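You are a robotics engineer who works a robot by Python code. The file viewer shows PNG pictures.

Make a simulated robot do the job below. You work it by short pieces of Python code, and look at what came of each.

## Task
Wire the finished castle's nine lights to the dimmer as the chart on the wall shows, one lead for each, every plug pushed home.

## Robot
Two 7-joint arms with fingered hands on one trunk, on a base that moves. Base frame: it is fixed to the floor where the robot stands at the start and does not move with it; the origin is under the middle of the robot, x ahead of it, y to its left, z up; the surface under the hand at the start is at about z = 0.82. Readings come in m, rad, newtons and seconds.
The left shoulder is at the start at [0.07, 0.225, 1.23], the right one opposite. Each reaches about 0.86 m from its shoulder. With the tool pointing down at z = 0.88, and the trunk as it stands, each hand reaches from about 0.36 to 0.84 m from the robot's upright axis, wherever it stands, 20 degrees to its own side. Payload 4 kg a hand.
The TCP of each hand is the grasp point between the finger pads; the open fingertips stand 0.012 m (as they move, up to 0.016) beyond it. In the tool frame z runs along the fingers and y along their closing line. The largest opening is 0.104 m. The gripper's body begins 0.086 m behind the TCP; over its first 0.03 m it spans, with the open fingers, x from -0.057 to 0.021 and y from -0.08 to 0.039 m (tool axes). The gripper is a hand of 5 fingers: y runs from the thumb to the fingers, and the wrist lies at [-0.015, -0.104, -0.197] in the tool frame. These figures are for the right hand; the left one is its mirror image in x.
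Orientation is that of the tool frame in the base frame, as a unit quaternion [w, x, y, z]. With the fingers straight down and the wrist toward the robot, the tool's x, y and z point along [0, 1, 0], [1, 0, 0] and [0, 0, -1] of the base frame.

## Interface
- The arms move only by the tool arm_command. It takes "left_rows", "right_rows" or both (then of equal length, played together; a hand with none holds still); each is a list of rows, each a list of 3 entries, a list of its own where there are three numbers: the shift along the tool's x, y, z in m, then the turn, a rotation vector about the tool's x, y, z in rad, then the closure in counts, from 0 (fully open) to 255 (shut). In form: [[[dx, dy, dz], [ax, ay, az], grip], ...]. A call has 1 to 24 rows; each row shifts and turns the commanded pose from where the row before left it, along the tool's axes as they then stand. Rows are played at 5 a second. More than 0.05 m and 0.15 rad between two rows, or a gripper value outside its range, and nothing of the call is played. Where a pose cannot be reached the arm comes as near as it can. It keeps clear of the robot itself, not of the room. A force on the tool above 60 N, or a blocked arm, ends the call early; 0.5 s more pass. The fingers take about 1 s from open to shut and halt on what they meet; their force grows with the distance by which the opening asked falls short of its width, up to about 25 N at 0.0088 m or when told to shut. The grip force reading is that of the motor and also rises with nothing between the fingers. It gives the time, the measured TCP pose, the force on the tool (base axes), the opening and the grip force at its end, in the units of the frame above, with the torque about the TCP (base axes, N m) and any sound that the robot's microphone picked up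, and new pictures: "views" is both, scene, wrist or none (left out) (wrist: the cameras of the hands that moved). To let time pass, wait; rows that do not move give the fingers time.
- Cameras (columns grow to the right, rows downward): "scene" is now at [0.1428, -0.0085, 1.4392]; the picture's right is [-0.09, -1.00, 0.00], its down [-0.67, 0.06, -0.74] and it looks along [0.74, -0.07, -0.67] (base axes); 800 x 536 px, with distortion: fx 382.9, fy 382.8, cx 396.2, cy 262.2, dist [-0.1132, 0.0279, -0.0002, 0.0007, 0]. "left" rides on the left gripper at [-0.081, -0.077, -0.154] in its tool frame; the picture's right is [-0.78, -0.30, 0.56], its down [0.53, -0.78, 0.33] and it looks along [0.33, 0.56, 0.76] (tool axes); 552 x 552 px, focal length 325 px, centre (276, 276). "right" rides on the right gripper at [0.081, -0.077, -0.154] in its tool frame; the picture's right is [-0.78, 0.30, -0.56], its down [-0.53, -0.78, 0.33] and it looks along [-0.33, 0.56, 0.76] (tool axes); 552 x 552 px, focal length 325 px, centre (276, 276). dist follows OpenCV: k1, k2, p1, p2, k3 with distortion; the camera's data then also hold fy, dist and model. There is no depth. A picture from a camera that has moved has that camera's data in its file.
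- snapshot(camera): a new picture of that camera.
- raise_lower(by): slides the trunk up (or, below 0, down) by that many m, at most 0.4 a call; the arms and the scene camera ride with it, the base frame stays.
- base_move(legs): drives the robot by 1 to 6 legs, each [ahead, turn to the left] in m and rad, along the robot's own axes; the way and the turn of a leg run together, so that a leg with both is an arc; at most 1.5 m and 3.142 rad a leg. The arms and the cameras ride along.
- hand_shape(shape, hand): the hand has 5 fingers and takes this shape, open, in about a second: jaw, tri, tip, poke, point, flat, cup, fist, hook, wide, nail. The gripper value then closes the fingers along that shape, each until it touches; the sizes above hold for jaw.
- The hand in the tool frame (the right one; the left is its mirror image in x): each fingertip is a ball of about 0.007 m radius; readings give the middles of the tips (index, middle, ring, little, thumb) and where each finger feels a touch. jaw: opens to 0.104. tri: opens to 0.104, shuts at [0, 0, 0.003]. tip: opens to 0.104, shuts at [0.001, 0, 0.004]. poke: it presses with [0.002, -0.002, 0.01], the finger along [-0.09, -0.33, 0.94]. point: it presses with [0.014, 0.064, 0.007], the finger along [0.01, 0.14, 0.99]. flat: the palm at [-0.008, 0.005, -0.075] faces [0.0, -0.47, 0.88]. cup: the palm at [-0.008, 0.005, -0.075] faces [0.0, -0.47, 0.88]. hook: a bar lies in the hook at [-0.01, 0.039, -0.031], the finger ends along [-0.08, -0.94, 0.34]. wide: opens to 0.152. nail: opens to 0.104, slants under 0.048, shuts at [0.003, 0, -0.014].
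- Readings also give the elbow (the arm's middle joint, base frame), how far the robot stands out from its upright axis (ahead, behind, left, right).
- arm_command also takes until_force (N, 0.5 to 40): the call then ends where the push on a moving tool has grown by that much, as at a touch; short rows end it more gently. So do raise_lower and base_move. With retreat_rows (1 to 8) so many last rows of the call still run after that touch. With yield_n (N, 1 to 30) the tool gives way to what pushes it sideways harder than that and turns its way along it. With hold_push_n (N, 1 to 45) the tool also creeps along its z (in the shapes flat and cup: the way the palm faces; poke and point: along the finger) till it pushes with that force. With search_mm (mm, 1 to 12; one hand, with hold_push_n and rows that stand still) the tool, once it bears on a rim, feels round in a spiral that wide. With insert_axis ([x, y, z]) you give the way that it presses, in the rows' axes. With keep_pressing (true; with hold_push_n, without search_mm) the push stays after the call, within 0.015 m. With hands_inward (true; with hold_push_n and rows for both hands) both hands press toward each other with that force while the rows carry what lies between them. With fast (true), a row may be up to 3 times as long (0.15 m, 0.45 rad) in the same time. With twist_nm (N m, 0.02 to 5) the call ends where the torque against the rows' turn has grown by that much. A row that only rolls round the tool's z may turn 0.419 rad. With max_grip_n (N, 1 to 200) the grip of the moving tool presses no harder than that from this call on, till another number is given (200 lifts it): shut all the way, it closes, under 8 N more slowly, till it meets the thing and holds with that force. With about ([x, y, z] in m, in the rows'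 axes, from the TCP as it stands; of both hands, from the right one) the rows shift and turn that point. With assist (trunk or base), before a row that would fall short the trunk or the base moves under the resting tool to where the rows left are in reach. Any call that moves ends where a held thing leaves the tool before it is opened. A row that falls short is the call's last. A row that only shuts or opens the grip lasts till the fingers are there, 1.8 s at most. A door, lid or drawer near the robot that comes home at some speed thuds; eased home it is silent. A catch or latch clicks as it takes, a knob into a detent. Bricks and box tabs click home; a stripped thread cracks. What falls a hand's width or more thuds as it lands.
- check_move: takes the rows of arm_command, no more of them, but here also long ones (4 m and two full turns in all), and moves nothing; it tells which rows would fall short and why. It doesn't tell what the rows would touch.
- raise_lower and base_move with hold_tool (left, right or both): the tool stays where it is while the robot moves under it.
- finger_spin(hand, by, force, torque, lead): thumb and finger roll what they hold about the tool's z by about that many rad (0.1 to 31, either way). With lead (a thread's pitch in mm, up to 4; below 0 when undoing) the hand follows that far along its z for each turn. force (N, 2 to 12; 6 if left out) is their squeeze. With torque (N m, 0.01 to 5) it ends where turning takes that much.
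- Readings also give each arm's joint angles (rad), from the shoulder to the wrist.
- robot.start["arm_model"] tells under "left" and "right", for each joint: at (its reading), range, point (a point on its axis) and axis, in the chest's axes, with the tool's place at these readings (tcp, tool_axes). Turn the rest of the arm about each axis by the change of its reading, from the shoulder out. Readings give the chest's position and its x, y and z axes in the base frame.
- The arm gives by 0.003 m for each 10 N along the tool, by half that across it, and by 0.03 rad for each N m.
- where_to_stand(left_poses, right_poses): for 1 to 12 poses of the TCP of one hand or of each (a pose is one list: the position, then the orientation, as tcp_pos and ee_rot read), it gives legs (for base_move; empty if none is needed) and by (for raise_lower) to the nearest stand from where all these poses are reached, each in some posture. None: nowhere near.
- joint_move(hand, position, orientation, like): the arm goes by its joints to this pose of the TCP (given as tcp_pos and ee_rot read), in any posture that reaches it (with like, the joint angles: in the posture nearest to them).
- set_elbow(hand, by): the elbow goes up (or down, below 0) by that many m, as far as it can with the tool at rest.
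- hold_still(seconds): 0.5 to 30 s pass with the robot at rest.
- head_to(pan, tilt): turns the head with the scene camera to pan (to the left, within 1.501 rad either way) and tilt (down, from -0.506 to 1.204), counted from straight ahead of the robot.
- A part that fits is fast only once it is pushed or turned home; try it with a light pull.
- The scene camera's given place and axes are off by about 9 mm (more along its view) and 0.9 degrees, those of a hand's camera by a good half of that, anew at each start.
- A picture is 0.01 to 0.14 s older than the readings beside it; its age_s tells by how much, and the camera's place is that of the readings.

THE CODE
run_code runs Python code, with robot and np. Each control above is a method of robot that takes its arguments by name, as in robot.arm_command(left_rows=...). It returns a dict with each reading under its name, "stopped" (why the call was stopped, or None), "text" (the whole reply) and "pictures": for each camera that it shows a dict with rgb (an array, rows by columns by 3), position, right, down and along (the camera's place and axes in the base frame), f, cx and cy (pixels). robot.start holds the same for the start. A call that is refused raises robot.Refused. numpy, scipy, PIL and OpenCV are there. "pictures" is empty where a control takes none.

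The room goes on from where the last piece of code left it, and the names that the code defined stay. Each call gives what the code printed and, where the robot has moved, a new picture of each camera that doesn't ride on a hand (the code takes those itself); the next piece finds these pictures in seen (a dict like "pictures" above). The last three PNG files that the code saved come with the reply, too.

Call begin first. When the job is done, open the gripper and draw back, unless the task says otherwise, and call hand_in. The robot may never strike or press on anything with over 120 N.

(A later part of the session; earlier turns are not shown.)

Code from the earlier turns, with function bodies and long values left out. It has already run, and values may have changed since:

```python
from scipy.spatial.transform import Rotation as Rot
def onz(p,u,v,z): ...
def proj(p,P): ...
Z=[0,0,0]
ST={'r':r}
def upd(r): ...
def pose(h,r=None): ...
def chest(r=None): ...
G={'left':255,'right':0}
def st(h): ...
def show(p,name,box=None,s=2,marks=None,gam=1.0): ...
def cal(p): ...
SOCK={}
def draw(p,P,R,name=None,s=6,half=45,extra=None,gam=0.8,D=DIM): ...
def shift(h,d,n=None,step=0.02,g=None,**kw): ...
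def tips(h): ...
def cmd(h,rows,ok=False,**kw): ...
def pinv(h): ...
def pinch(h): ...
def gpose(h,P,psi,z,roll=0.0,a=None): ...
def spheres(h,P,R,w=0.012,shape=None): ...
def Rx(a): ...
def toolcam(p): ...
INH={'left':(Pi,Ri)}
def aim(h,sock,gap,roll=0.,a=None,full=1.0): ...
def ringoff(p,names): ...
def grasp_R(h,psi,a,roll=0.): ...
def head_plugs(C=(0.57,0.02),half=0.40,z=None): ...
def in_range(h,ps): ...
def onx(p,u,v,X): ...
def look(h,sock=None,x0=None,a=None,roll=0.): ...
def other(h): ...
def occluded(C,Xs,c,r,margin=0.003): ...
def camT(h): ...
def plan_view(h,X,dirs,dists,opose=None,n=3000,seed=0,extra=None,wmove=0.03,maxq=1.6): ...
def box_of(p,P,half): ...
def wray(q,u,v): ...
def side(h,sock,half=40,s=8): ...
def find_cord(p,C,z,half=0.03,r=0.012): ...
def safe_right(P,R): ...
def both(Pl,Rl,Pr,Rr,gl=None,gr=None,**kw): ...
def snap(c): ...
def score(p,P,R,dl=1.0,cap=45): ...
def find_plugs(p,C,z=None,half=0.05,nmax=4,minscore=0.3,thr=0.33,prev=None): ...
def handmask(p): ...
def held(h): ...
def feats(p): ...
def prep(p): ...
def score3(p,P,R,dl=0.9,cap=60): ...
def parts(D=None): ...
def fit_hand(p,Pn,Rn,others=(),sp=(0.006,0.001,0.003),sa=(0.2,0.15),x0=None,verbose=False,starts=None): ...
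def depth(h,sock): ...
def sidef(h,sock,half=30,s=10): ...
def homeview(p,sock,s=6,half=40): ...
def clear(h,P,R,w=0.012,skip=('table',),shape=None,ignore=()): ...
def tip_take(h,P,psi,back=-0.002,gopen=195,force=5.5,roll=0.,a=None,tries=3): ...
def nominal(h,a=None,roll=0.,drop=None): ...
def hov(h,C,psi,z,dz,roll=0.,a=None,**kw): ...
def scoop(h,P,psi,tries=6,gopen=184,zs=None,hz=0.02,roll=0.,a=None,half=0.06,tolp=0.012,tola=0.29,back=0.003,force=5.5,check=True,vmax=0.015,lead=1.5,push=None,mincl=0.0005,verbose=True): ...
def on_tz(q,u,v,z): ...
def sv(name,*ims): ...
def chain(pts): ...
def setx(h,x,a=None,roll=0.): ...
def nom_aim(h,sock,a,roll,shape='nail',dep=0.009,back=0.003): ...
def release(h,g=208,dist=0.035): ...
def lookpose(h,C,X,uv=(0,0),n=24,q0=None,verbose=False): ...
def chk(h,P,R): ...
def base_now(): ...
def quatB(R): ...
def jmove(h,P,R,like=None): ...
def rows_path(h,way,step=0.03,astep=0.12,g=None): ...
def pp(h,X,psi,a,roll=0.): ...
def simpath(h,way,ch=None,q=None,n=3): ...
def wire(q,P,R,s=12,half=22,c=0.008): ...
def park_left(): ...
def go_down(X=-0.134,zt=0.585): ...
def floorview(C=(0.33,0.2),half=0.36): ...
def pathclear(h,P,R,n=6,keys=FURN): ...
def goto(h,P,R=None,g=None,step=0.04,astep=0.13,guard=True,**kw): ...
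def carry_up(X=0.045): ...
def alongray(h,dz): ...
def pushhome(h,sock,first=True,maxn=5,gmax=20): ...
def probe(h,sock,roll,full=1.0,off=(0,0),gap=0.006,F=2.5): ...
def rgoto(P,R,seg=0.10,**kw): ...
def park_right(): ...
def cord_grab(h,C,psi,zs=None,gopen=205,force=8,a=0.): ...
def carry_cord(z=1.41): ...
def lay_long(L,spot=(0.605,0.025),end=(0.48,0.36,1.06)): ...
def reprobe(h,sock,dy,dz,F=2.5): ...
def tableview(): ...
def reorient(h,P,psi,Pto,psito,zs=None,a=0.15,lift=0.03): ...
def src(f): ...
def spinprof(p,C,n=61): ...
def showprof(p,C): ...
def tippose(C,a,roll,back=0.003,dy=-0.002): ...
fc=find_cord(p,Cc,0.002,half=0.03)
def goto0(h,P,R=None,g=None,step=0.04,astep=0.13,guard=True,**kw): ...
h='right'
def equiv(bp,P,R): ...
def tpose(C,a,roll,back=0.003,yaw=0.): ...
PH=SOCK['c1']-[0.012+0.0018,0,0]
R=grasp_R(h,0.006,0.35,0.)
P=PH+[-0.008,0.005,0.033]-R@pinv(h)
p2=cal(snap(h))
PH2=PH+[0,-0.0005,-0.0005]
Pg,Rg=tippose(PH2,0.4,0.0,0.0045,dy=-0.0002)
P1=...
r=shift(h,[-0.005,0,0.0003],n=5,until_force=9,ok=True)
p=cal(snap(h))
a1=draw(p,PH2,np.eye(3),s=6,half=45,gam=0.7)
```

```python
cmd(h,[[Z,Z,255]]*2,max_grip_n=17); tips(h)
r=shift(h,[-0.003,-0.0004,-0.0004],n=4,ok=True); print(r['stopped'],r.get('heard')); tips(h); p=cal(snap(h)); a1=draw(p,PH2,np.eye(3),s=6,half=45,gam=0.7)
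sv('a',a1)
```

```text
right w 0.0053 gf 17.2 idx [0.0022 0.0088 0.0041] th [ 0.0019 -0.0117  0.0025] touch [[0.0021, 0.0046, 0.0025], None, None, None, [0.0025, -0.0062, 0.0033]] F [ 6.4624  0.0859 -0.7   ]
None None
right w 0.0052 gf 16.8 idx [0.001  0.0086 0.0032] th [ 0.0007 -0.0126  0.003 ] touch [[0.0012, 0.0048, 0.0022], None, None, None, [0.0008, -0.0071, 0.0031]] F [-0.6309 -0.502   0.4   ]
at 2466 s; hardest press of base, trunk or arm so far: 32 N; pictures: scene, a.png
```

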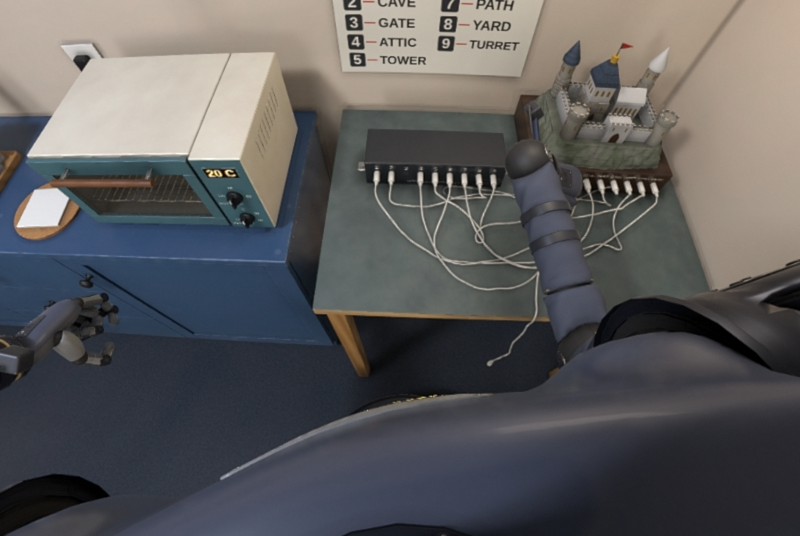

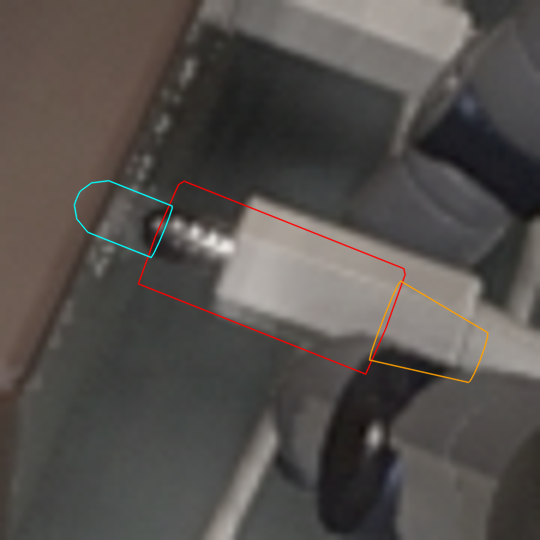

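```python
P1,R1=pose(h); Cw=SOCK['c1']+[-0.0215,-0.0003,-0.0003]; INH_sock=(R1.T@(Cw-P1),R1.T@Rot.from_rotvec([0,0,0.006]).as_matrix()); print(INH_sock[0],INH_sock[1][:,0])
shift(h,[-0.025,0,0.0],n=4); shift(h,[-0.015,0.01,0.025],n=2); tips(h)
p,im,ro=look(h,None,a=0.4); print(INH[h][0],INH[h][1][:,0]); q=toolcam(p)
tipS=INH_sock[0]+INH_sock[1][:,0]*0.021; tipV=INH[h][0]+INH[h][1][:,0]*0.021; print('tip sock',tipS*1e3,'tip vis',tipV*1e3)
sv('a',im,draw(q,*INH_sock,s=5,half=60))
```

```text
[ 0.0049 -0.0013  0.0037] [0.922  0.0002 0.3871]
right w 0.0052 gf 17.6 idx [0.001  0.0086 0.0032] th [ 0.0005 -0.0107  0.0028] touch [[0.0013, 0.0048, 0.0033], None, None, None, [-0.0003, -0.0077, 0.0026]] F [ 0.6387 -0.2051 -0.9   ]
in hand [ 4.2 -0.8  4.6 -3.8  2.7  1. ] score 0.62 Pi [0.0049 0.     0.003 ]
[0.0049 0.     0.003 ] [ 0.9699 -0.1333  0.2036]
tip sock [24.2377 -1.3236 11.8036] tip vis [25.2368 -2.792   7.2615]
at 2469 s; hardest press of base, trunk or arm so far: 32 N; pictures: scene, a.png
```

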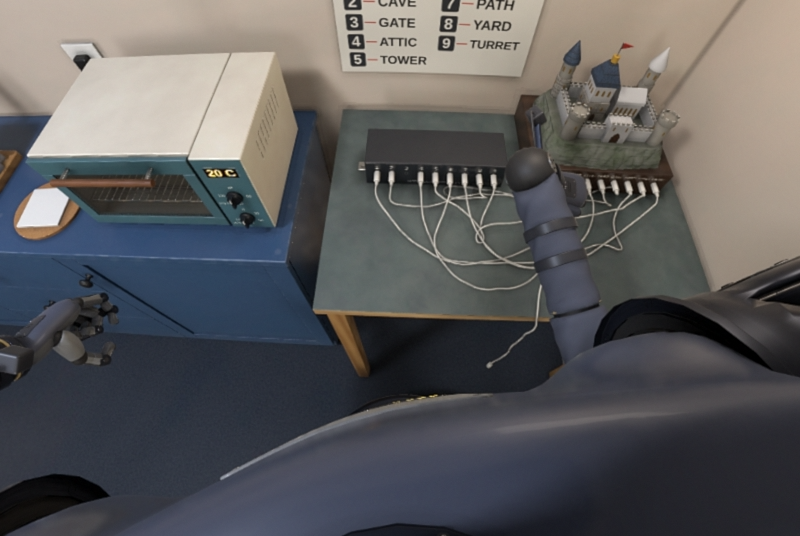

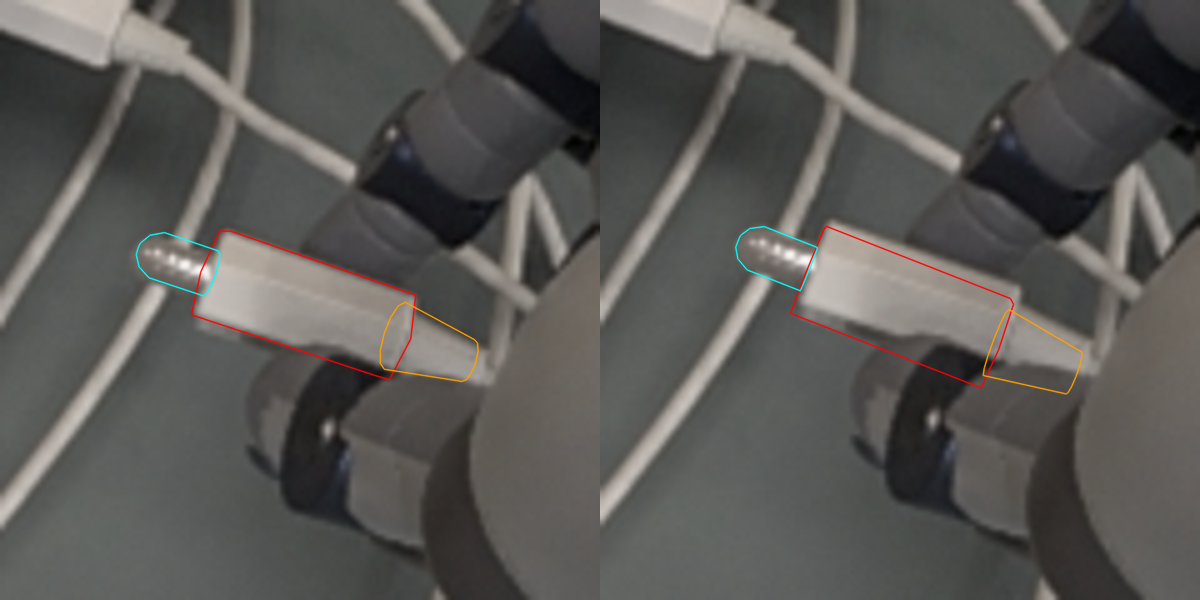

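```python
dv=np.array([0.922,-0.045,0.385]); dv/=np.linalg.norm(dv)
Ri=INH_sock[1]; ax=np.cross(Ri[:,0],dv); Ri=Rot.from_rotvec(ax).as_matrix()@Ri
INH[h]=(tipS+[-0.0003,0,0]-dv*0.021,Ri); INH3=INH[h]; print(INH[h][0])
roll=0.1
for ro_ in (0,0.06,0.12): print(ro_,clear(h,*aim(h,'d3',-0.0095,ro_,a=0.4),0.0075,skip=()))
way=[aim(h,'d3',0.05,roll),aim(h,'d3',-0.014,roll)]; way[0]=(way[0][0]+[0,0,0.025],way[0][1])
t=robot.check_move(right_rows=rows_path(h,way,0.3,0.6))['text']; print(t[:200]); assert t.startswith('every')
rgoto(*way[0],seg=0.2,step=0.02,astep=0.1); tips(h)
goto(h,*aim(h,'d3',0.035,roll),step=0.01); tips(h); st(h)
p=cal(snap(h)); q=toolcam(p); print(ringoff(p,['d3'])); sv('a',draw(q,*INH[h],s=6,half=50),show(p,None,(120,150,420,450),2,marks=proj(p,np.array([SOCK['d3']]))))
```

```text
[ 0.0046 -0.0004  0.0037]
0 (0.0006, 'd2', 2)
0.06 (0.0018, 'd2', 1)
0.12 (0.0025, 'd2', 1)
every row is in reach
right fingertips at the last pose, as now bent (base frame): [[0.721, 0.136, 0.859], [0.69, 0.148, 0.915], [0.673, 0.153, 0.914], [0.66, 0.157, 0.914], [0.724, 0.156, 0.862]]
stopped in row 8 (right hand): the held thing left the tool; the commanded pose is now the measured one
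Traceback (most recent call last):
  File "code179", line 4, in rgoto
    elbow_in(-0.24); r=goto('right',P0+(P-P0)*s,Rot.from_rotvec(rv*s).as_matrix()@R0,**kw)
                       ~~~~^^^^^^^^^^^^^^^^^^^^^^^^^^^^^^^^^^^^^^^^^^^^^^^^^^^^^^^^^^^^^^^
  File "code148", line 9, in goto
    return goto0(h,P,R,g,step,astep,guard,**kw)
  File "code295", line 18, in goto0
    return cmd(h,mkrows(P0,R0,P,R,G[h] if g is None else g,step,astep),**kw)
  File "code30", line 7, in cmd
    if 'left the tool' in r['stopped'] or not (ok or 'until_force' in kw or 'search_mm' in kw): print(r['stopped']); raise Stop(r['stopped'])
                                                                                                                     ^^^^^^^^^^^^^^^^^^^^^^^^
Stop: stopped in row 8 (right hand): the held thing left the tool; the commanded pose is now the measured one
at 2474 s; hardest press of base, trunk or arm so far: 32 N; pictures: scene
```

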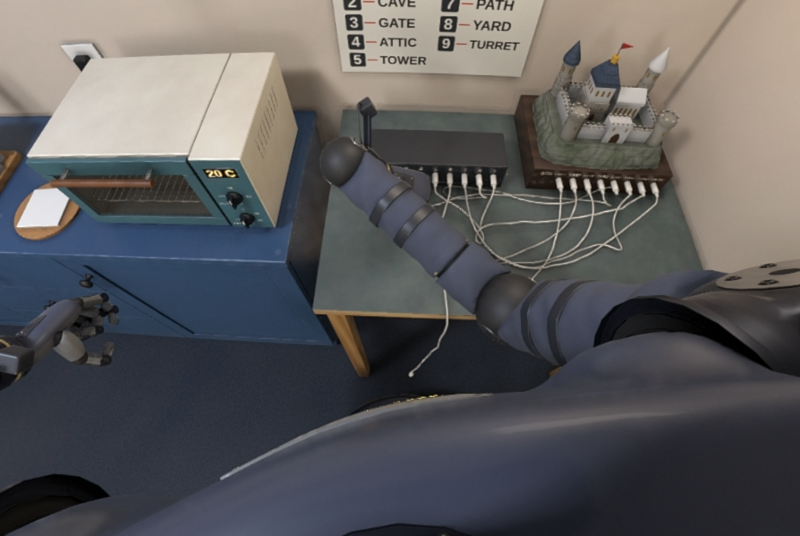

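```python
tips(h); st(h); p=cal(snap(h)); ps=snap('scene'); sv('a',show(p,None,None,1.4),show(ps,None,(340,150,560,390),3.2))
```

```text
right w 0.0002 gf 17.1 idx [0.0022 0.0041 0.0043] th [ 0.0006 -0.0057  0.0028] touch None F [ 0.418   0.5704 -0.3   ]
right P [0.6252 0.2528 0.8883] F [ 0.418   0.5704 -0.3   ] w 0.0002 gf 17.1 elb [0.3421 0.1073 1.0242] q [0.428, -0.026, -0.534, 1.41, -0.464, -1.991, 2.433] t 2473.7
at 2477 s; hardest press of base, trunk or arm so far: 32 N; pictures: a.png
```

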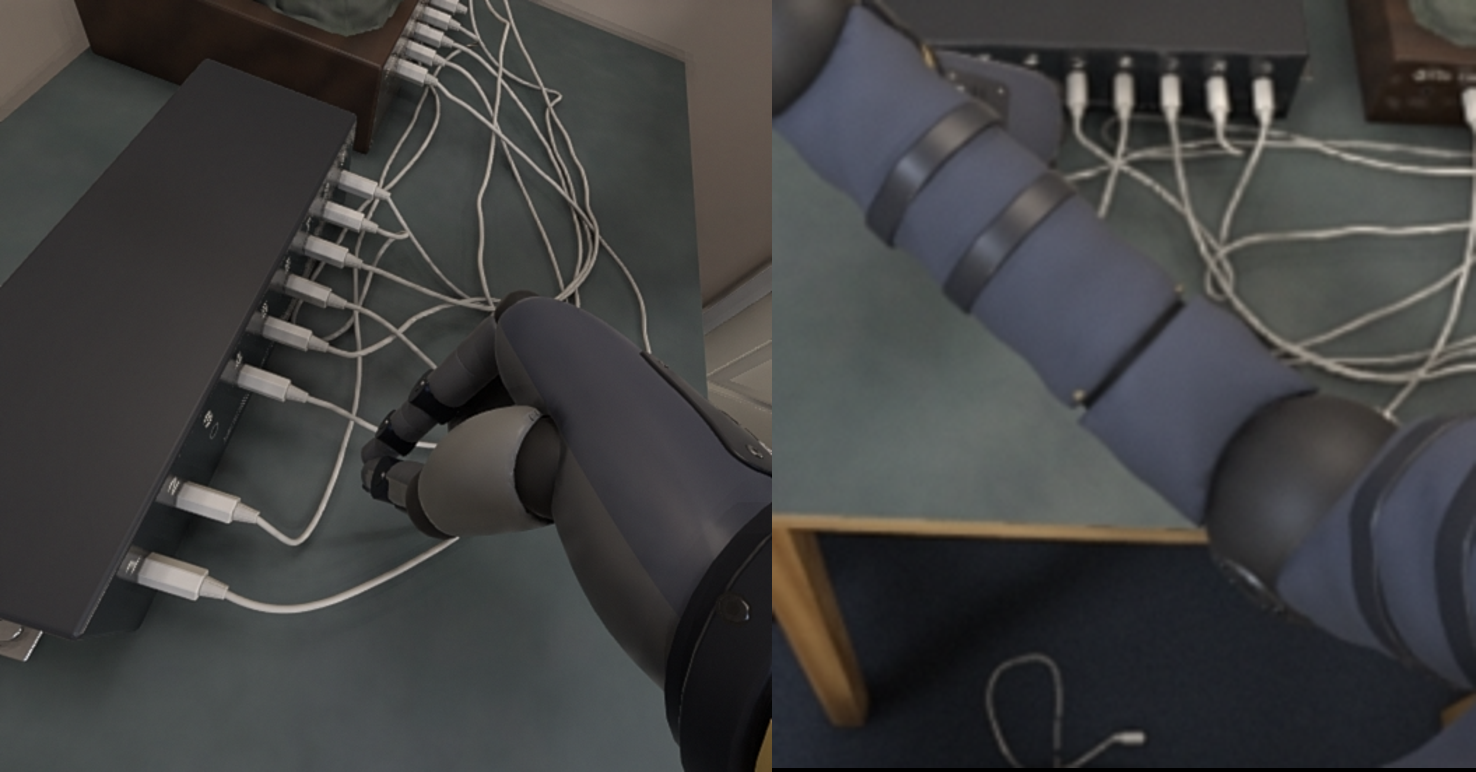

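```python
print(ST['r'].get('heard'))
shift(h,[-0.03,0,0.05],n=2,g=184,max_grip_n=5.5)
upd(robot.hand_shape(shape='nail',hand='right')); G[h]=0
b=base_now(); Rz=Rot.from_rotvec([0,0,b[2]]).as_matrix(); tgt=np.r_[b[:2],0]+Rz@np.array([0.445,-0.28,0])
rgoto(*gpose(h,tgt[:2],0.8+b[2]-0.04,1.03,0,0.2),seg=0.15,g=184,step=0.045,astep=0.145); st(h)
upd(robot.head_to(pan=0.,tilt=1.2)); s0=snap('scene')
r=upd(robot.base_move(legs=[[-0.27,0]])); print(r['stopped'],r.get('heard'),base_now())
sv('a',show(s0,None,(250,220,600,440),2),floorview((0.3,0.2)))
```

```text
None
right P [0.577  0.114  1.0154] F [ 0.2208 -0.7754  0.7   ] w 0.0289 gf 0.1 elb [ 0.3003 -0.0819  1.0241] q [0.099, 0.459, -0.188, 2.339, -0.012, -1.864, 1.154] t 2485.7
None None [-0.1854  0.1402  0.34  ]
at 2489 s; hardest press of base, trunk or arm so far: 32 N; pictures: scene, a.png
```

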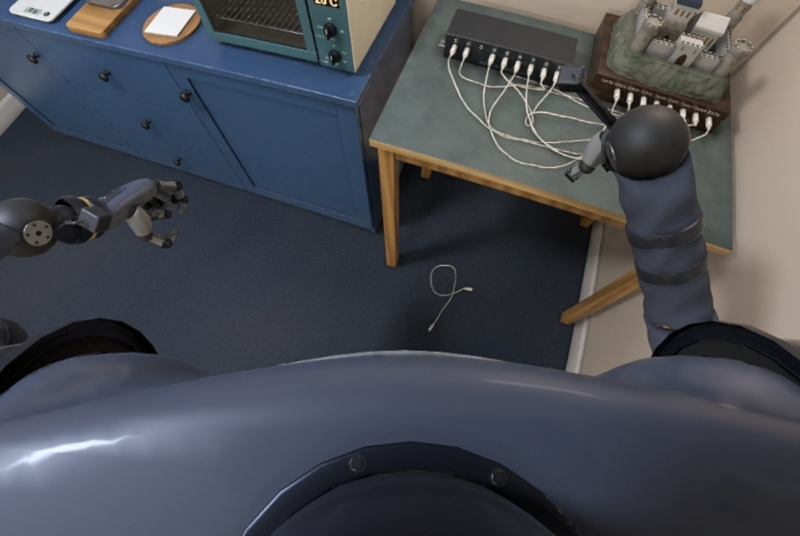

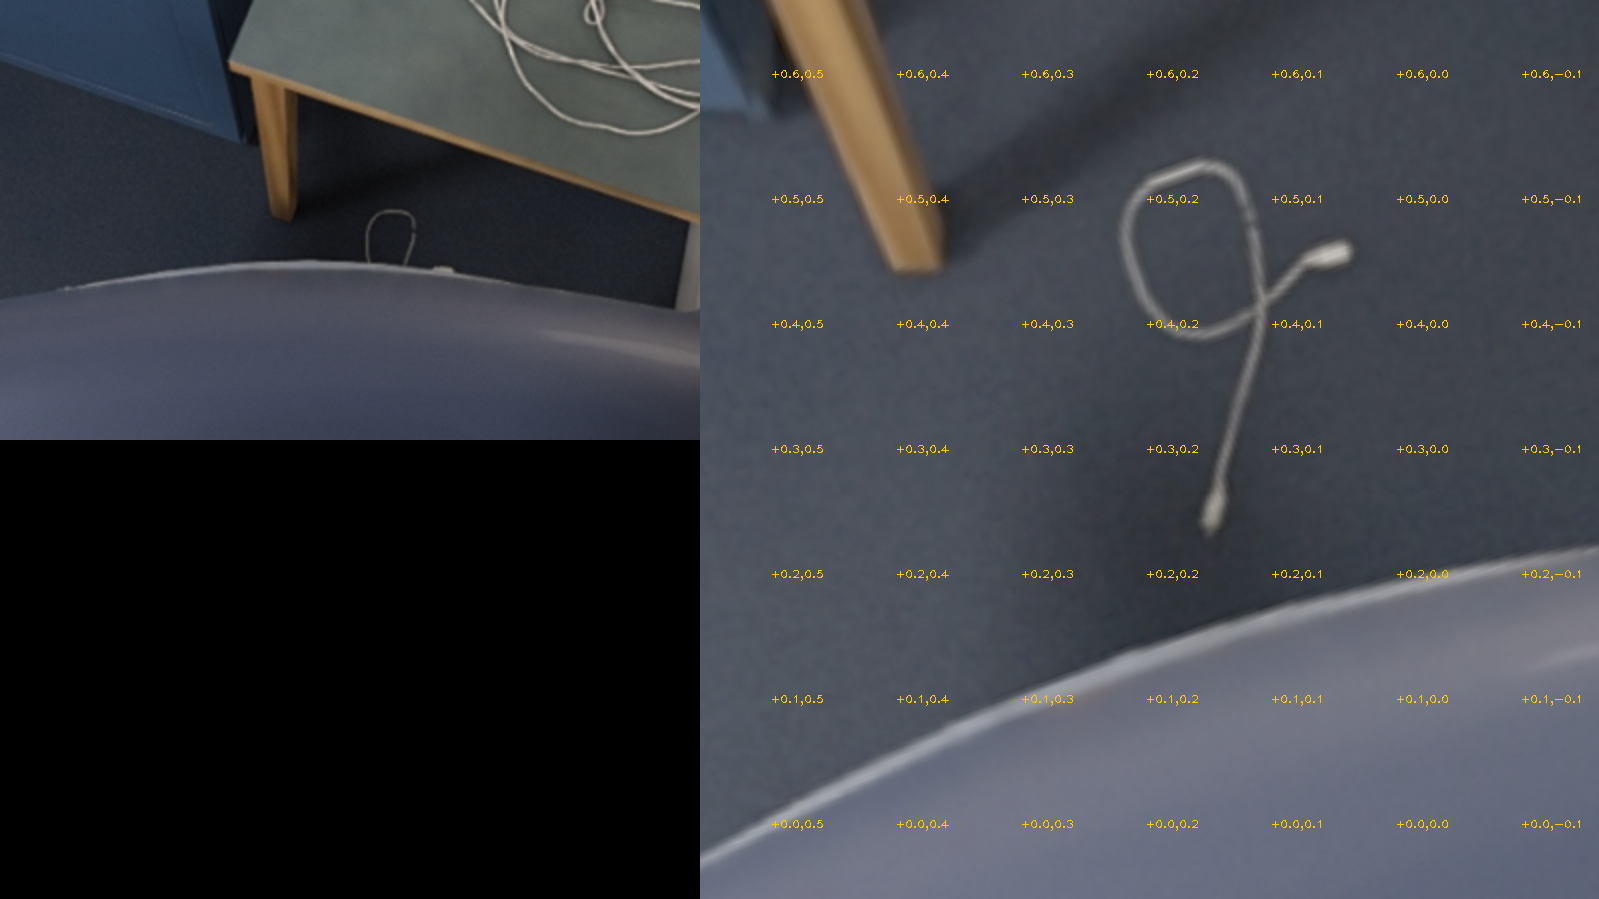

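```python
b=base_now(); r=upd(robot.base_move(legs=[[0,float(0.04-b[2])]])); print(r['stopped'],base_now())
for hh in ('left','right'):
    c,r_=spheres(hh,*pose(hh),0.03); print(hh,(c[:,0]+r_).max()); assert (c[:,0]+r_).max()<0.395
dz=0.585-chest()[0][2]; assert pinch('left')[2]+dz>0.12 and pinch('right')[2]+dz>0.12
for k in range(2):
    r=upd(robot.raise_lower(by=float(dz/2))); assert not r['stopped'],r['stopped']
CZMIN=0.05; st('left'); st('right'); upd(robot.head_to(pan=0.,tilt=1.1))
f,ps=head_plugs((0.35,0.15),0.25,0.0052); print([(x[0].round(3),np.degrees(x[1]).round(),x[2]) for x in f])
sv('a',floorview((0.35,0.15),0.28))
```

```text
None [-0.1853  0.1381  0.041 ]
left 0.23940986899098865
right 0.31345891884988225
left P [0.1792 0.5219 0.2055] F [ 1.1786 -0.4253 -0.1   ] w 0.0286 gf 0.0 elb [-0.1421  0.6975  0.5861] q [0.887, 1.637, -1.63, 2.005, 1.508, -0.173, 0.23] t 2504.5
right P [ 0.2718 -0.1207  0.284 ] F [-0.9352  0.1593  0.3   ] w 0.0289 gf 0.0 elb [-0.0535 -0.2225  0.2928] q [0.098, 0.454, -0.19, 2.334, -0.021, -1.859, 1.155] t 2504.5
[(array([0.446, 0.057, 0.005]), np.float64(-73.0), np.float64(360.0)), (array([0.295, 0.244, 0.005]), np.float64(125.0), np.float64(310.5))]
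at 2506 s; hardest press of base, trunk or arm so far: 32 N; pictures: scene, a.png
```

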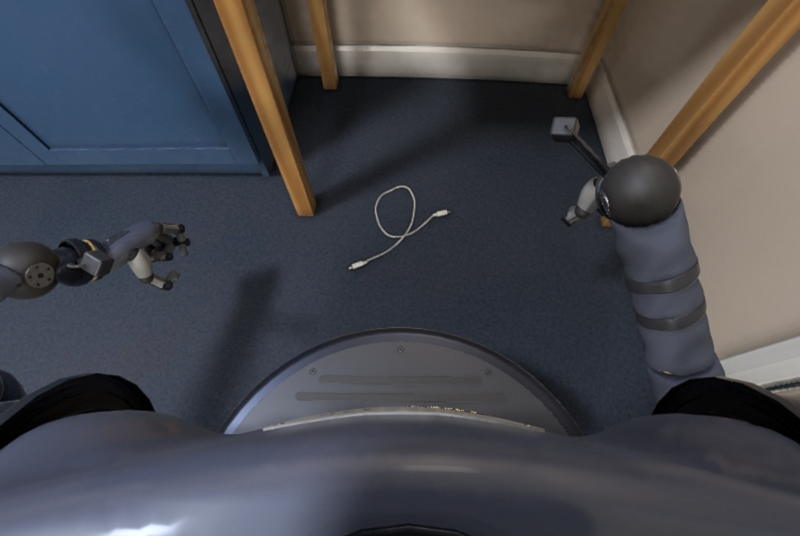

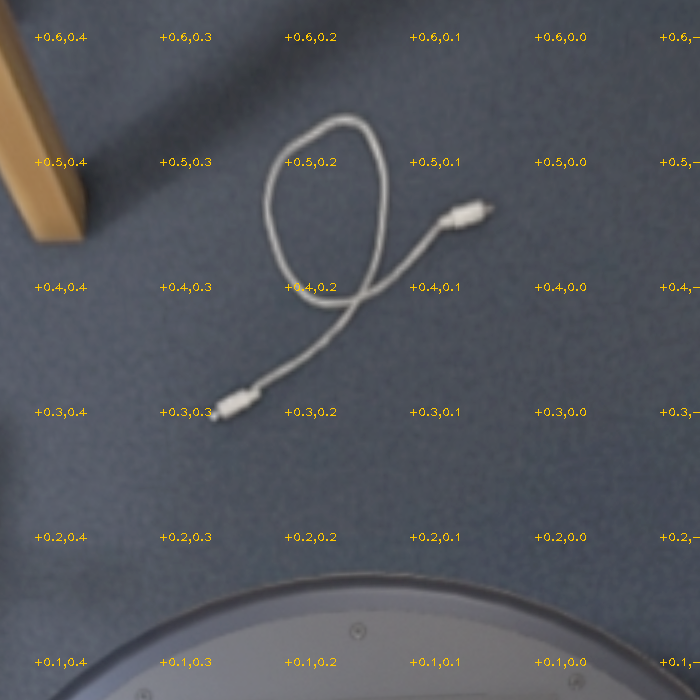

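```python
h='right'; C=np.array([0.298,0.252,0.0052]); psi=np.radians(122)
way=[gpose(h,(0.29,0.1),np.radians(90),0.15),gpose(h,C,psi,0.055),gpose(h,C,psi,0.005)]
t=robot.check_move(right_rows=rows_path(h,way,0.3,0.6))['text']; print(t[:250]); print([clear(h,*w,0.03) for w in way])
cl,rl=spheres('left',*pose('left'),0.03); c,r_=spheres(h,*way[1],0.03); print('to left',(np.linalg.norm(c[:,None]-cl[None],axis=2)-r_[:,None]-rl[None]).min().round(3))
if t.startswith('every'):
    rgoto(*way[0],seg=0.2,g=184,step=0.045,astep=0.145)
    f,ps=head_plugs((0.3,0.27),0.1,0.0052); print([(x[0].round(3),np.degrees(x[1]).round(),x[2]) for x in f])
    if f: C,psi=f[0][0],f[0][1]
    hov(h,C,psi,0.008,0.05); st(h)
    p=cal(snap(h)); f=find_plugs(p,C,z=0.0052,prev=psi); print([(x[0].round(4),np.degrees(x[1]).round(),round(x[2],2)) for x in f]); sv('a',show(p,None,None,1))
```

```text
every row is in reach
right fingertips at the last pose, as now bent (base frame): [[0.354, 0.212, 0.004], [0.339, 0.181, 0.03], [0.343, 0.163, 0.031], [0.347, 0.151, 0.032], [0.313, 0.194, 0.005]]
[(0.2774, 'legL', 15), (0.1134, 'legL', 19), (0.1134, 'legL', 19)]
to left 0.263
[(array([0.311, 0.252, 0.005]), np.float64(109.0), np.float64(292.5))]
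right P [0.2916 0.2533 0.0453] F [ 0.1067 -0.6918  0.5   ] w 0.0289 gf 0.1 elb [ 0.0283 -0.0997  0.2852] q [0.384, 0.115, -0.96, 1.283, 0.295, -0.696, 0.745] t 2513.4
Traceback (most recent call last):
  File "code316", line 10, in <module>
    p=cal(snap(h)); f=find_plugs(p,C,z=0.0052,prev=psi); print([(x[0].round(4),np.degrees(x[1]).round(),round(x[2],2)) for x in f]); sv('a',show(p,None,None,1))
                      ~~~~~~~~~~^^^^^^^^^^^^^^^^^^^^^^^
TypeError: 'numpy.ndarray' object is not callable
at 2513 s; hardest press of base, trunk or arm so far: 32 N; pictures: scene
```

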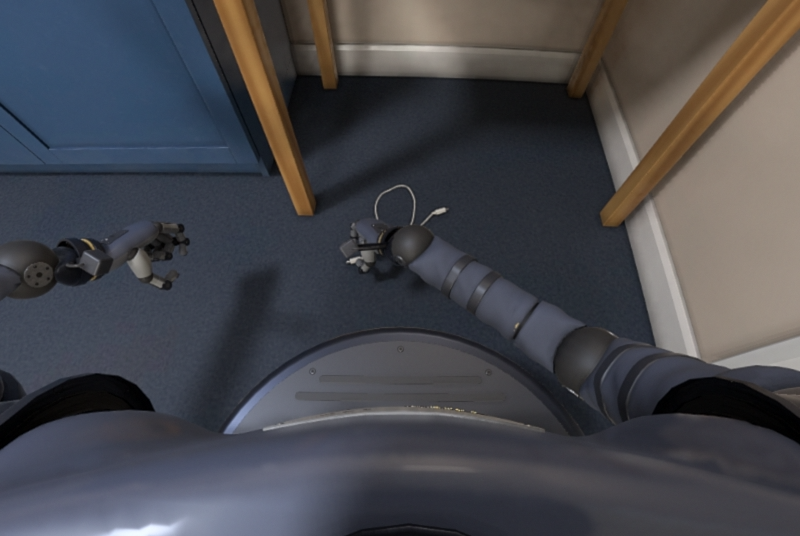

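```python
def names(c):
    s=set(c.co_names)
    for k in c.co_consts:
        if hasattr(k,'co_names'): s|=names(k)
    return s
for fn in (find_plugs,scoop): print([(n,type(globals()[n]).__name__) for n in names(fn.__code__) if n in globals()])
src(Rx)
def Rz(a): return Rot.from_rotvec([0,0,a]).as_matrix()
p=cal(snap(h)); f=find_plugs(p,C,z=0.0052,prev=psi); print([(x[0].round(4),np.degrees(x[1]).round(),round(x[2],2)) for x in f]); sv('a',show(p,None,None,1))
```

```text
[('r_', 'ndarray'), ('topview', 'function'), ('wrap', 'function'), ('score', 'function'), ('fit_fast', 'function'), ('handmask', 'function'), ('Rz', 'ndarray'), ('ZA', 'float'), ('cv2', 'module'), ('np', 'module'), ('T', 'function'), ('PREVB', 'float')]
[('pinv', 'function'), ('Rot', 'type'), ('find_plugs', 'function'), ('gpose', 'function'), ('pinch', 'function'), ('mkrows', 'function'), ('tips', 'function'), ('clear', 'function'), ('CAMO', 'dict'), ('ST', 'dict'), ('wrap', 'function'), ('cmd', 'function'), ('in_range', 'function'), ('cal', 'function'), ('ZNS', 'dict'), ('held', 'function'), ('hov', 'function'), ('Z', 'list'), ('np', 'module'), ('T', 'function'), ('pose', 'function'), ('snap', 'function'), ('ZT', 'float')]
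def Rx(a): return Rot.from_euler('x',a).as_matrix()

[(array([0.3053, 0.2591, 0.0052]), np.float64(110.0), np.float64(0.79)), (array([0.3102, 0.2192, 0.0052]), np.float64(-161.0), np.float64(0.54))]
at 2517 s; hardest press of base, trunk or arm so far: 32 N; pictures: a.png
```

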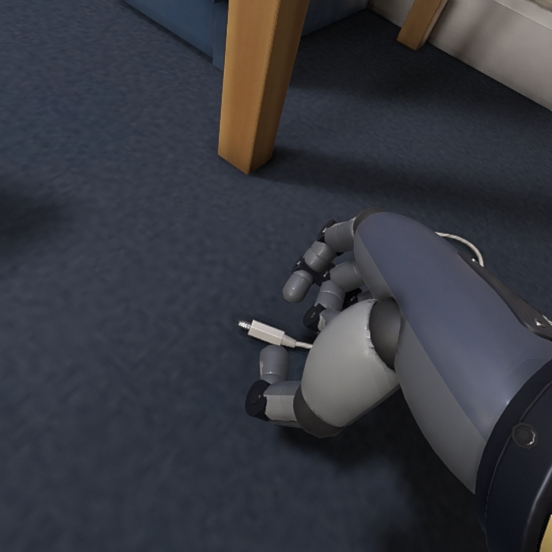

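```python
print(chk(h,*gpose(h,f[0][0],f[0][1],0.004))[:60])
ok,hist=scoop(h,f[0][0],f[0][1],zs=0.,back=0.004); print(ok)
if ok:
    shift(h,[0,0,0.04],n=4); tips(h); p,im,ro=look(h,None); 
    rgoto(*gpose(h,(0.25,0.08),np.radians(100),0.09,0,0.35),seg=0.2,step=0.025,astep=0.1)
    rgoto(*gpose(h,(0.22,-0.11),np.radians(65),0.16,0,0.3),seg=0.2,step=0.025,astep=0.1); tips(h); st(h)
    f,ps=head_plugs((0.4,0.1),0.2,0.0052); print([(x[0].round(3),np.degrees(x[1]).round(),x[2]) for x in f])
    sv('a',im,floorview((0.35,0.1),0.25))
else: sv('a',show(cal(snap(h)),None,None,1))
```

```text
every row is in reach
right fingertips at the last pose, as 
0 2513.4 [0.3054 0.259  0.0052] 110.0 0.79 d 0.0062 ang 0.01 speed 0.0 (0.1129, 'legL', 19)
1 2521.5 [0.3057 0.258  0.0052] 109.0 0.9 d 0.002 ang 0.01 speed 0.0001 (0.1138, 'legL', 19)
right w 0.0057 gf 5.0 idx [ 0.004   0.0081 -0.015 ] th [ 0.0029 -0.0128 -0.0149] touch [[0.0034, 0.0034, -0.0109], None, None, None, [0.0025, -0.0081, -0.0118]] F [-0.7066 -1.3231  2.5   ]
pinch [0.3053 0.2554 0.0088] 2522.5 2524.7
True
right w 0.0054 gf 5.6 idx [ 0.0041  0.0078 -0.0133] th [ 0.0029 -0.0128 -0.0149] touch [[0.0021, 0.0031, -0.0106], None, None, None, [0.0032, -0.0077, -0.012]] F [ 0.3727 -0.4484 -0.3   ]
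in hand [ 3.6  0.   1.   1.1 -0.4  0.2] score 0.84 Pi [ 0.0049 -0.0022 -0.0102]
elbow [-0.0408 -0.2441  0.3045] -> [-0.0953 -0.1894  0.2718]
right w 0.0052 gf 6.1 idx [ 0.0041  0.0078 -0.0133] th [ 0.0014 -0.0124 -0.0143] touch [[0.0003, 0.0031, -0.01], None, None, None, [0.0017, -0.0081, -0.0124]] F [ 1.1629  0.9888 -0.3   ]
right P [ 0.222  -0.109   0.1459] F [ 1.1629  0.9888 -0.3   ] w 0.0052 gf 6.1 elb [-0.1962 -0.2208  0.2973] q [-0.389, 0.414, -0.044, 2.189, 0.099, -1.094, 0.897] t 2534.0
[(array([0.344, 0.042, 0.005]), np.float64(-59.0), np.float64(308.25))]
at 2534 s; hardest press of base, trunk or arm so far: 32 N; pictures: scene, a.png
```

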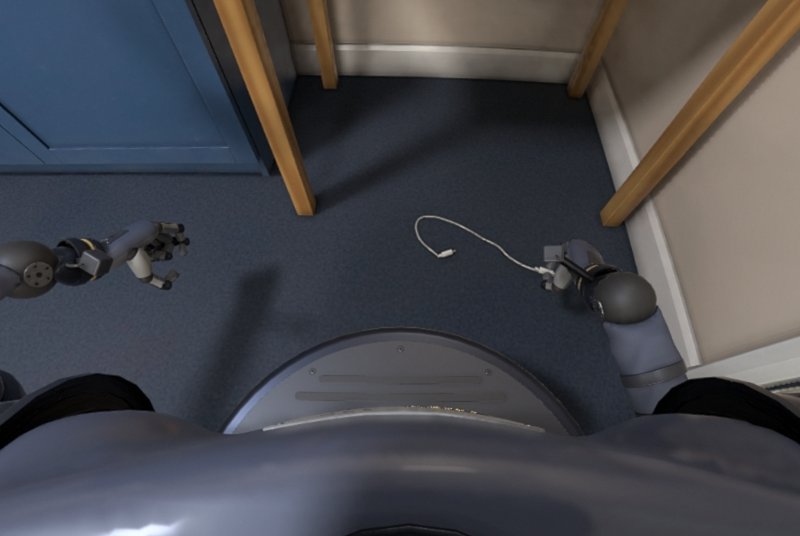

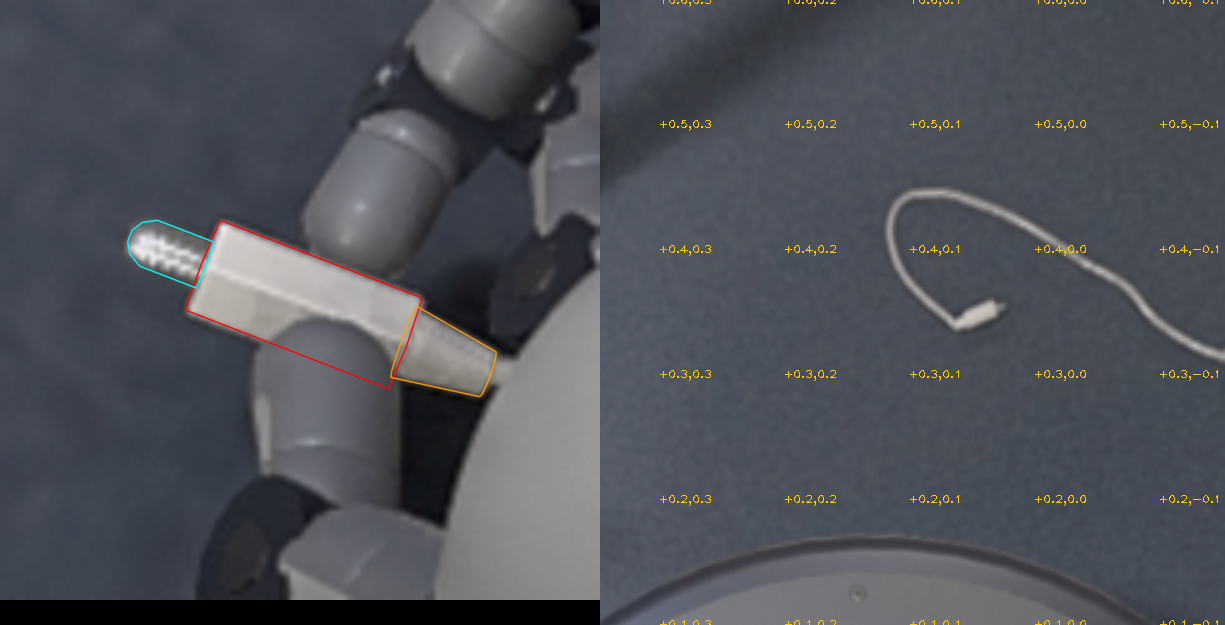

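```python
h='left'; C=np.array([0.343,0.052,0.0052]); psi=np.radians(-60)
way=[pp(h,(0.29,0.27,0.14),-80,0.4),gpose(h,C,psi,0.06),gpose(h,C,psi,0.005)]
t=robot.check_move(left_rows=rows_path(h,way,0.3,0.6))['text']; print(t[:150])
cl,rl=spheres('right',*pose('right'),0.01)
dd=[]
for w in way:
    c,r_=spheres(h,*w,0.03); dd.append((np.linalg.norm(c[:,None]-cl[None],axis=2)-r_[:,None]-rl[None]).min().round(3))
print(dd,[clear(h,*w,0.03) for w in way]); assert t.startswith('every') and min(dd)>0.04
cmd(h,rows_path(h,way[:1],0.045,0.145,g=184))
f,ps=head_plugs((0.35,0.05),0.1,0.0052); print([(x[0].round(3),np.degrees(x[1]).round(),x[2]) for x in f])
if f: C,psi=f[0][0],f[0][1]
hov(h,C,psi,0.008,0.05)
p=cal(snap(h)); f=find_plugs(p,C,z=0.0052,prev=psi); print([(x[0].round(4),np.degrees(x[1]).round(),round(x[2],2)) for x in f])
if f and f[0][2]>0.5:
    ok,hist=scoop(h,f[0][0],f[0][1],zs=0.,back=0.001); print(ok)
    if ok:
        shift(h,[0,0,0.04],n=4); tips(h); p,im,ro=look(h,None); sv('a',im,show(p,None,None,1))
    else: sv('a',show(cal(snap(h)),None,None,1))
else: sv('a',show(p,None,None,1))
```

```text
every row is in reach
left fingertips at the last pose, as now bent (base frame): [[0.366, 0.006, 0.004], [0.334, 0.018, 0.03], [0.325, 0.035, 0.032],
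[np.float64(0.232), np.float64(0.089), np.float64(0.085)] [(0.1071, 'legL', 19), (0.2478, 'legL', 59), (0.2478, 'legL', 59)]
[(array([0.322, 0.084, 0.005]), np.float64(-61.0), np.float64(312.75))]
[(array([0.321 , 0.0888, 0.0052]), np.float64(-57.0), np.float64(0.59))]
0 2541.2 [0.3195 0.0907 0.0052] -66.0 0.57 d 0.0182 ang 0.1 speed 0.0 (0.2176, 'legL', 59)
1 2542.3 [0.3211 0.0932 0.0052] -49.0 0.56 d 0.0069 ang 0.31 speed 0.0026 (0.2297, 'legL', 47)
2 2543.5 [0.3172 0.1037 0.0052] -56.0 0.69 d 0.0226 ang 0.14 speed 0.0093 (0.2105, 'legL', 59)
3 2544.4 [0.3175 0.1085 0.0052] -56.0 0.86 d 0.0062 ang 0.02 speed 0.0053 (0.208, 'legL', 59)
left w 0.0202 gf 6.0 idx [-0.0033  0.0176 -0.0145] th [-0.0022 -0.0132 -0.0162] touch [[-0.0072, 0.0138, -0.0076], None, None, None, [-0.0011, -0.0073, -0.0147]] F [-0.1838  3.8166  3.3   ]
pinch [0.3169 0.1166 0.0093] 2545.4 2548.2
True
stopped in row 3 (left hand): the held thing left the tool; the commanded pose is now the measured one
Traceback (most recent call last):
  File "code319", line 17, in <module>
    shift(h,[0,0,0.04],n=4); tips(h); p,im,ro=look(h,None); sv('a',im,show(p,None,None,1))
    ~~~~~^^^^^^^^^^^^^^^^^^
  File "code27", line 8, in shift
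    P0,R0=pose(h); return cmd(h,mkrows(P0,R0,P0+np.array(d),R0,G[h] if g is None else g,step,nmin=n or 1),**kw)
                          ~~~^^^^^^^^^^^^^^^^^^^^^^^^^^^^^^^^^^^^^^^^^^^^^^^^^^^^^^^^^^^^^^^^^^^^^^^^^^^^^^^^^^
  File "code30", line 7, in cmd
    if 'left the tool' in r['stopped'] or not (ok or 'until_force' in kw or 'search_mm' in kw): print(r['stopped']); raise Stop(r['stopped'])
                                                                                                                     ^^^^^^^^^^^^^^^^^^^^^^^^
Stop: stopped in row 3 (left hand): the held thing left the tool; the commanded pose is now the measured one
at 2549 s; hardest press of base, trunk or arm so far: 32 N; pictures: scene
```

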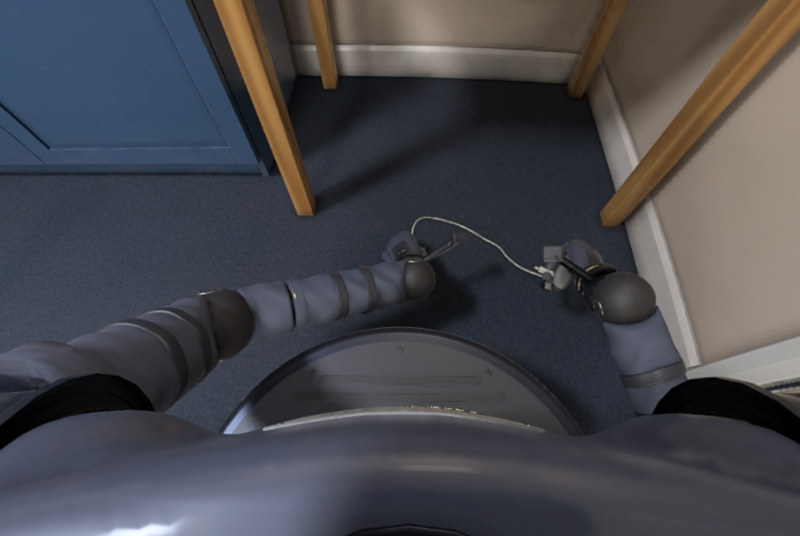

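```python
cmd(h,[[Z,Z,184]]); shift(h,[0,0,0.03],n=2); upd(robot.hold_still(seconds=1.0))
p=cal(snap(h)); C=np.r_[pinch(h)[:2],0.0052]; f=find_plugs(p,C,z=0.0052,half=0.07); print([(x[0].round(4),np.degrees(x[1]).round(),round(x[2],2)) for x in f]); tips('right')
sv('a',show(p,None,(120,150,420,450),2.5))
```

```text
[(array([0.3247, 0.1119, 0.0052]), np.float64(156.0), np.float64(0.8))]
right w 0.0054 gf 5.6 idx [ 0.0042  0.0086 -0.0143] th [ 0.0015 -0.0132 -0.0152] touch [[0.0023, 0.0032, -0.0112], None, None, None, [0.0031, -0.008, -0.0118]] F [-0.3348  0.859  -0.8   ]
at 2552 s; hardest press of base, trunk or arm so far: 32 N; pictures: scene, a.png
```

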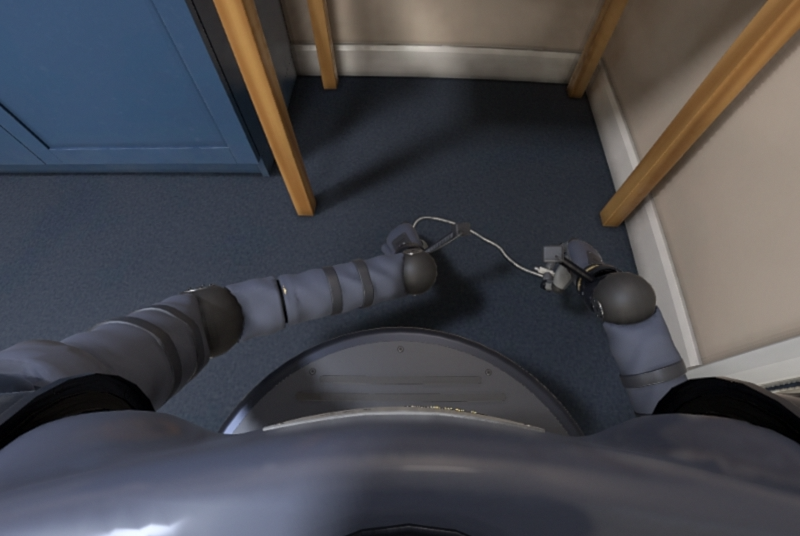

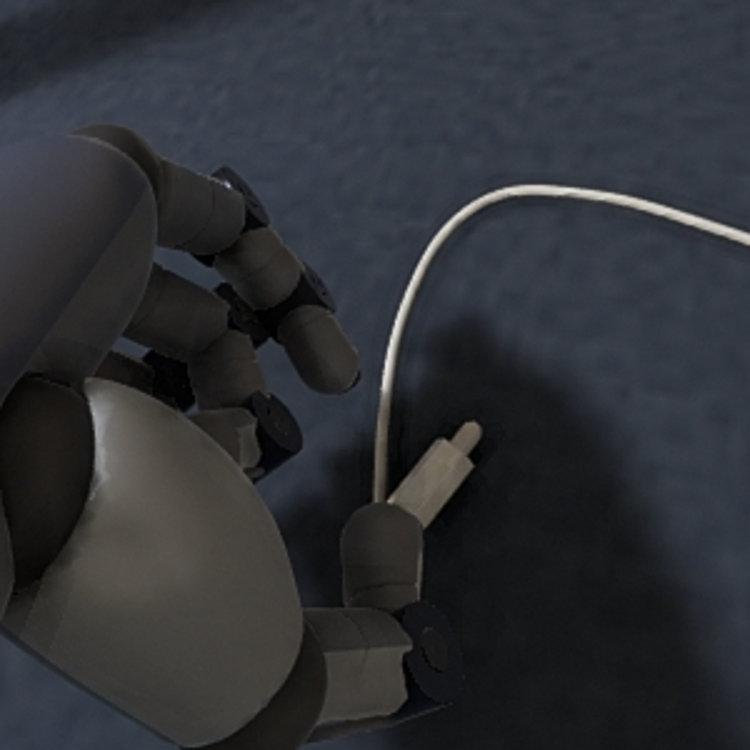

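```python
uv=np.array([[120+386/2.5,150+400/2.5],[120+400/2.5,150+320/2.5],[120+425/2.5,150+260/2.5]])
pts=[onz(p,u,0.002) for u in uv] if False else None
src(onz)
for u in uv:
    try: print(onz(p,u,0.002))
    except Exception as e: print(e); break
```

```text
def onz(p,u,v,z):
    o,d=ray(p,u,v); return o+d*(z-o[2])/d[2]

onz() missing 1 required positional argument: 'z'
at 2552 s; hardest press of base, trunk or arm so far: 32 N; pictures: none, as the robot has not moved
```

```python
pts=np.array([onz(p,u[0],u[1],0.002) for u in uv]); print(pts.round(3), 'junction',onz(p,120+378/2.5,150+530/2.5,0.004).round(3))
Cc=pts[1]; d=pts[0]-pts[2]; psi=np.arctan2(d[1],d[0]); print(np.degrees(psi))
psi=in_range(h,psi); print(np.degrees(psi))
way=[gpose(h,Cc,psi,0.055,0,0.25),gpose(h,Cc,psi,0.005,0,0.25)]
t=robot.check_move(left_rows=rows_path(h,way,0.3,0.6))['text']; print(t[:200]); print([clear(h,*w,0.03) for w in way])
```

```text
[[0.348 0.13  0.002]
 [0.373 0.133 0.002]
 [0.395 0.132 0.002]] junction [0.311 0.121 0.004]
-178.39705299506343
-178.39705299506343
left hand would fall short: row 4, 5 (row 4: joint 3 at its end (1 is at the shoulder); short by 0.009 m and 0.297 rad; no clear posture reaches the last pose from here; it does with the base 0.2 m ah
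[(0.0833, 'legL', 67), (0.0833, 'legL', 67)]
at 2552 s; hardest press of base, trunk or arm so far: 32 N; pictures: scene
```

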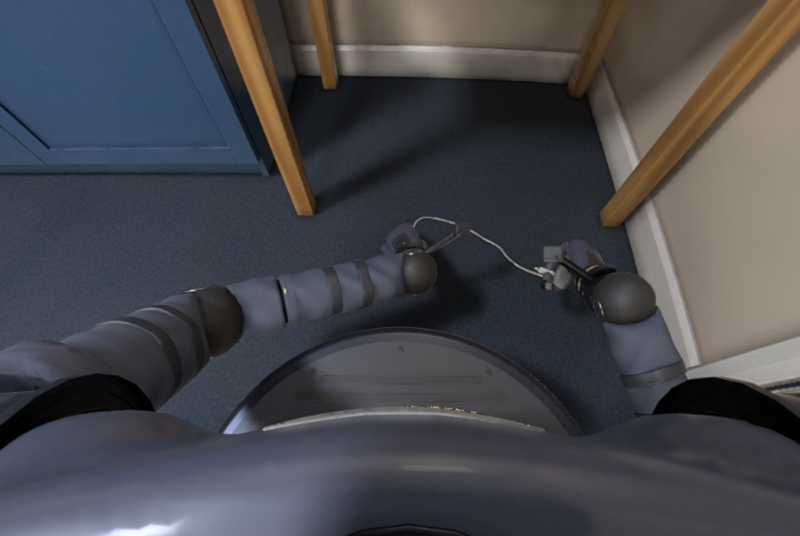

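```python
psi=np.radians(-15)
way=[gpose(h,Cc,psi,0.05,0,0.25),gpose(h,Cc,psi,0.005,0,0.25)]
t=robot.check_move(left_rows=rows_path(h,way,0.3,0.6))['text']; print(t[:100]); print([clear(h,*w,0.03) for w in way])
cl,rl=spheres('right',*pose('right'),0.01); c,r_=spheres(h,*way[0],0.03); print((np.linalg.norm(c[:,None]-cl[None],axis=2)-r_[:,None]-rl[None]).min().round(3))
assert t.startswith('every')
hov(h,Cc,psi,0.008,0.04,a=0.25,g=200)
p=cal(snap(h)); fc=find_cord(p,Cc,0.002,half=0.025); print(fc, None if fc is None else np.degrees(fc[1]))
f=find_plugs(p,np.array([0.325,0.11,0.0052]),z=0.0052); print([(x[0].round(4),np.degrees(x[1]).round(),round(x[2],2)) for x in f])
sv('a',show(p,None,(120,150,420,450),2,marks=None if fc is None else proj(p,fc[0])))
```

```text
left hand would fall short: row 2, 3 (row 2: the arm would meet the robot's body; short by 0.009 m a
[(0.178, 'legL', 19), (0.178, 'legL', 19)]
0.11
Traceback (most recent call last):
  File "code323", line 5, in <module>
    assert t.startswith('every')
           ~~~~~~~~~~~~^^^^^^^^^
AssertionError
at 2552 s; hardest press of base, trunk or arm so far: 32 N; pictures: scene
```

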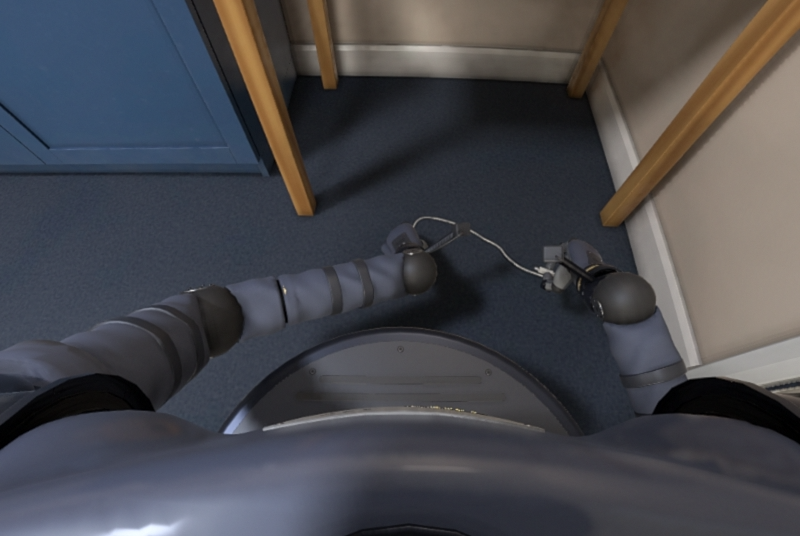

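```python
for psi_d,a_ in [(-20,0.25),(-20,0.4),(-25,0.4),(-30,0.4),(-35,0.25),(-35,0.4),(-40,0.4)]:
    psi=np.radians(psi_d); way=[gpose(h,Cc,psi,0.05,0,a_),gpose(h,Cc,psi,0.004,0,a_)]
    t=robot.check_move(left_rows=rows_path(h,way,0.3,0.6))['text']; print(psi_d,a_,t[:120].split('\n')[0])
    if t.startswith('every'): break
assert t.startswith('every')
hov(h,Cc,psi,0.008,0.04,a=a_,g=200)
p=cal(snap(h)); fc=find_cord(p,Cc,0.002,half=0.025); print(fc, None if fc is None else np.degrees(fc[1]))
f=find_plugs(p,np.array([0.325,0.11,0.0052]),z=0.0052); print([(x[0].round(4),np.degrees(x[1]).round(),round(x[2],2)) for x in f])
sv('a',show(p,None,(120,150,420,450),2,marks=None if fc is None else proj(p,fc[0])))
```

```text
-20 0.25 left hand would fall short: row 2, 3 (row 2: the arm would meet the robot's body; short by 0.004 m and 0.035 rad; no cle
-20 0.4 left hand would fall short: row 3 (row 3: the arm would meet the robot's body; short by 0.035 m and 0.0 rad; the last po
-25 0.4 left hand would fall short: row 2 (row 2: the arm would meet the robot's body; short by 0.022 m and 0.0 rad; the last po
-30 0.4 every row is in reach
(array([0.3731, 0.1339, 0.002 ]), np.float64(-3.1281381781834847), np.float64(0.0039053769622061163)) -179.22911534365596
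[]
at 2553 s; hardest press of base, trunk or arm so far: 32 N; pictures: scene, a.png
```

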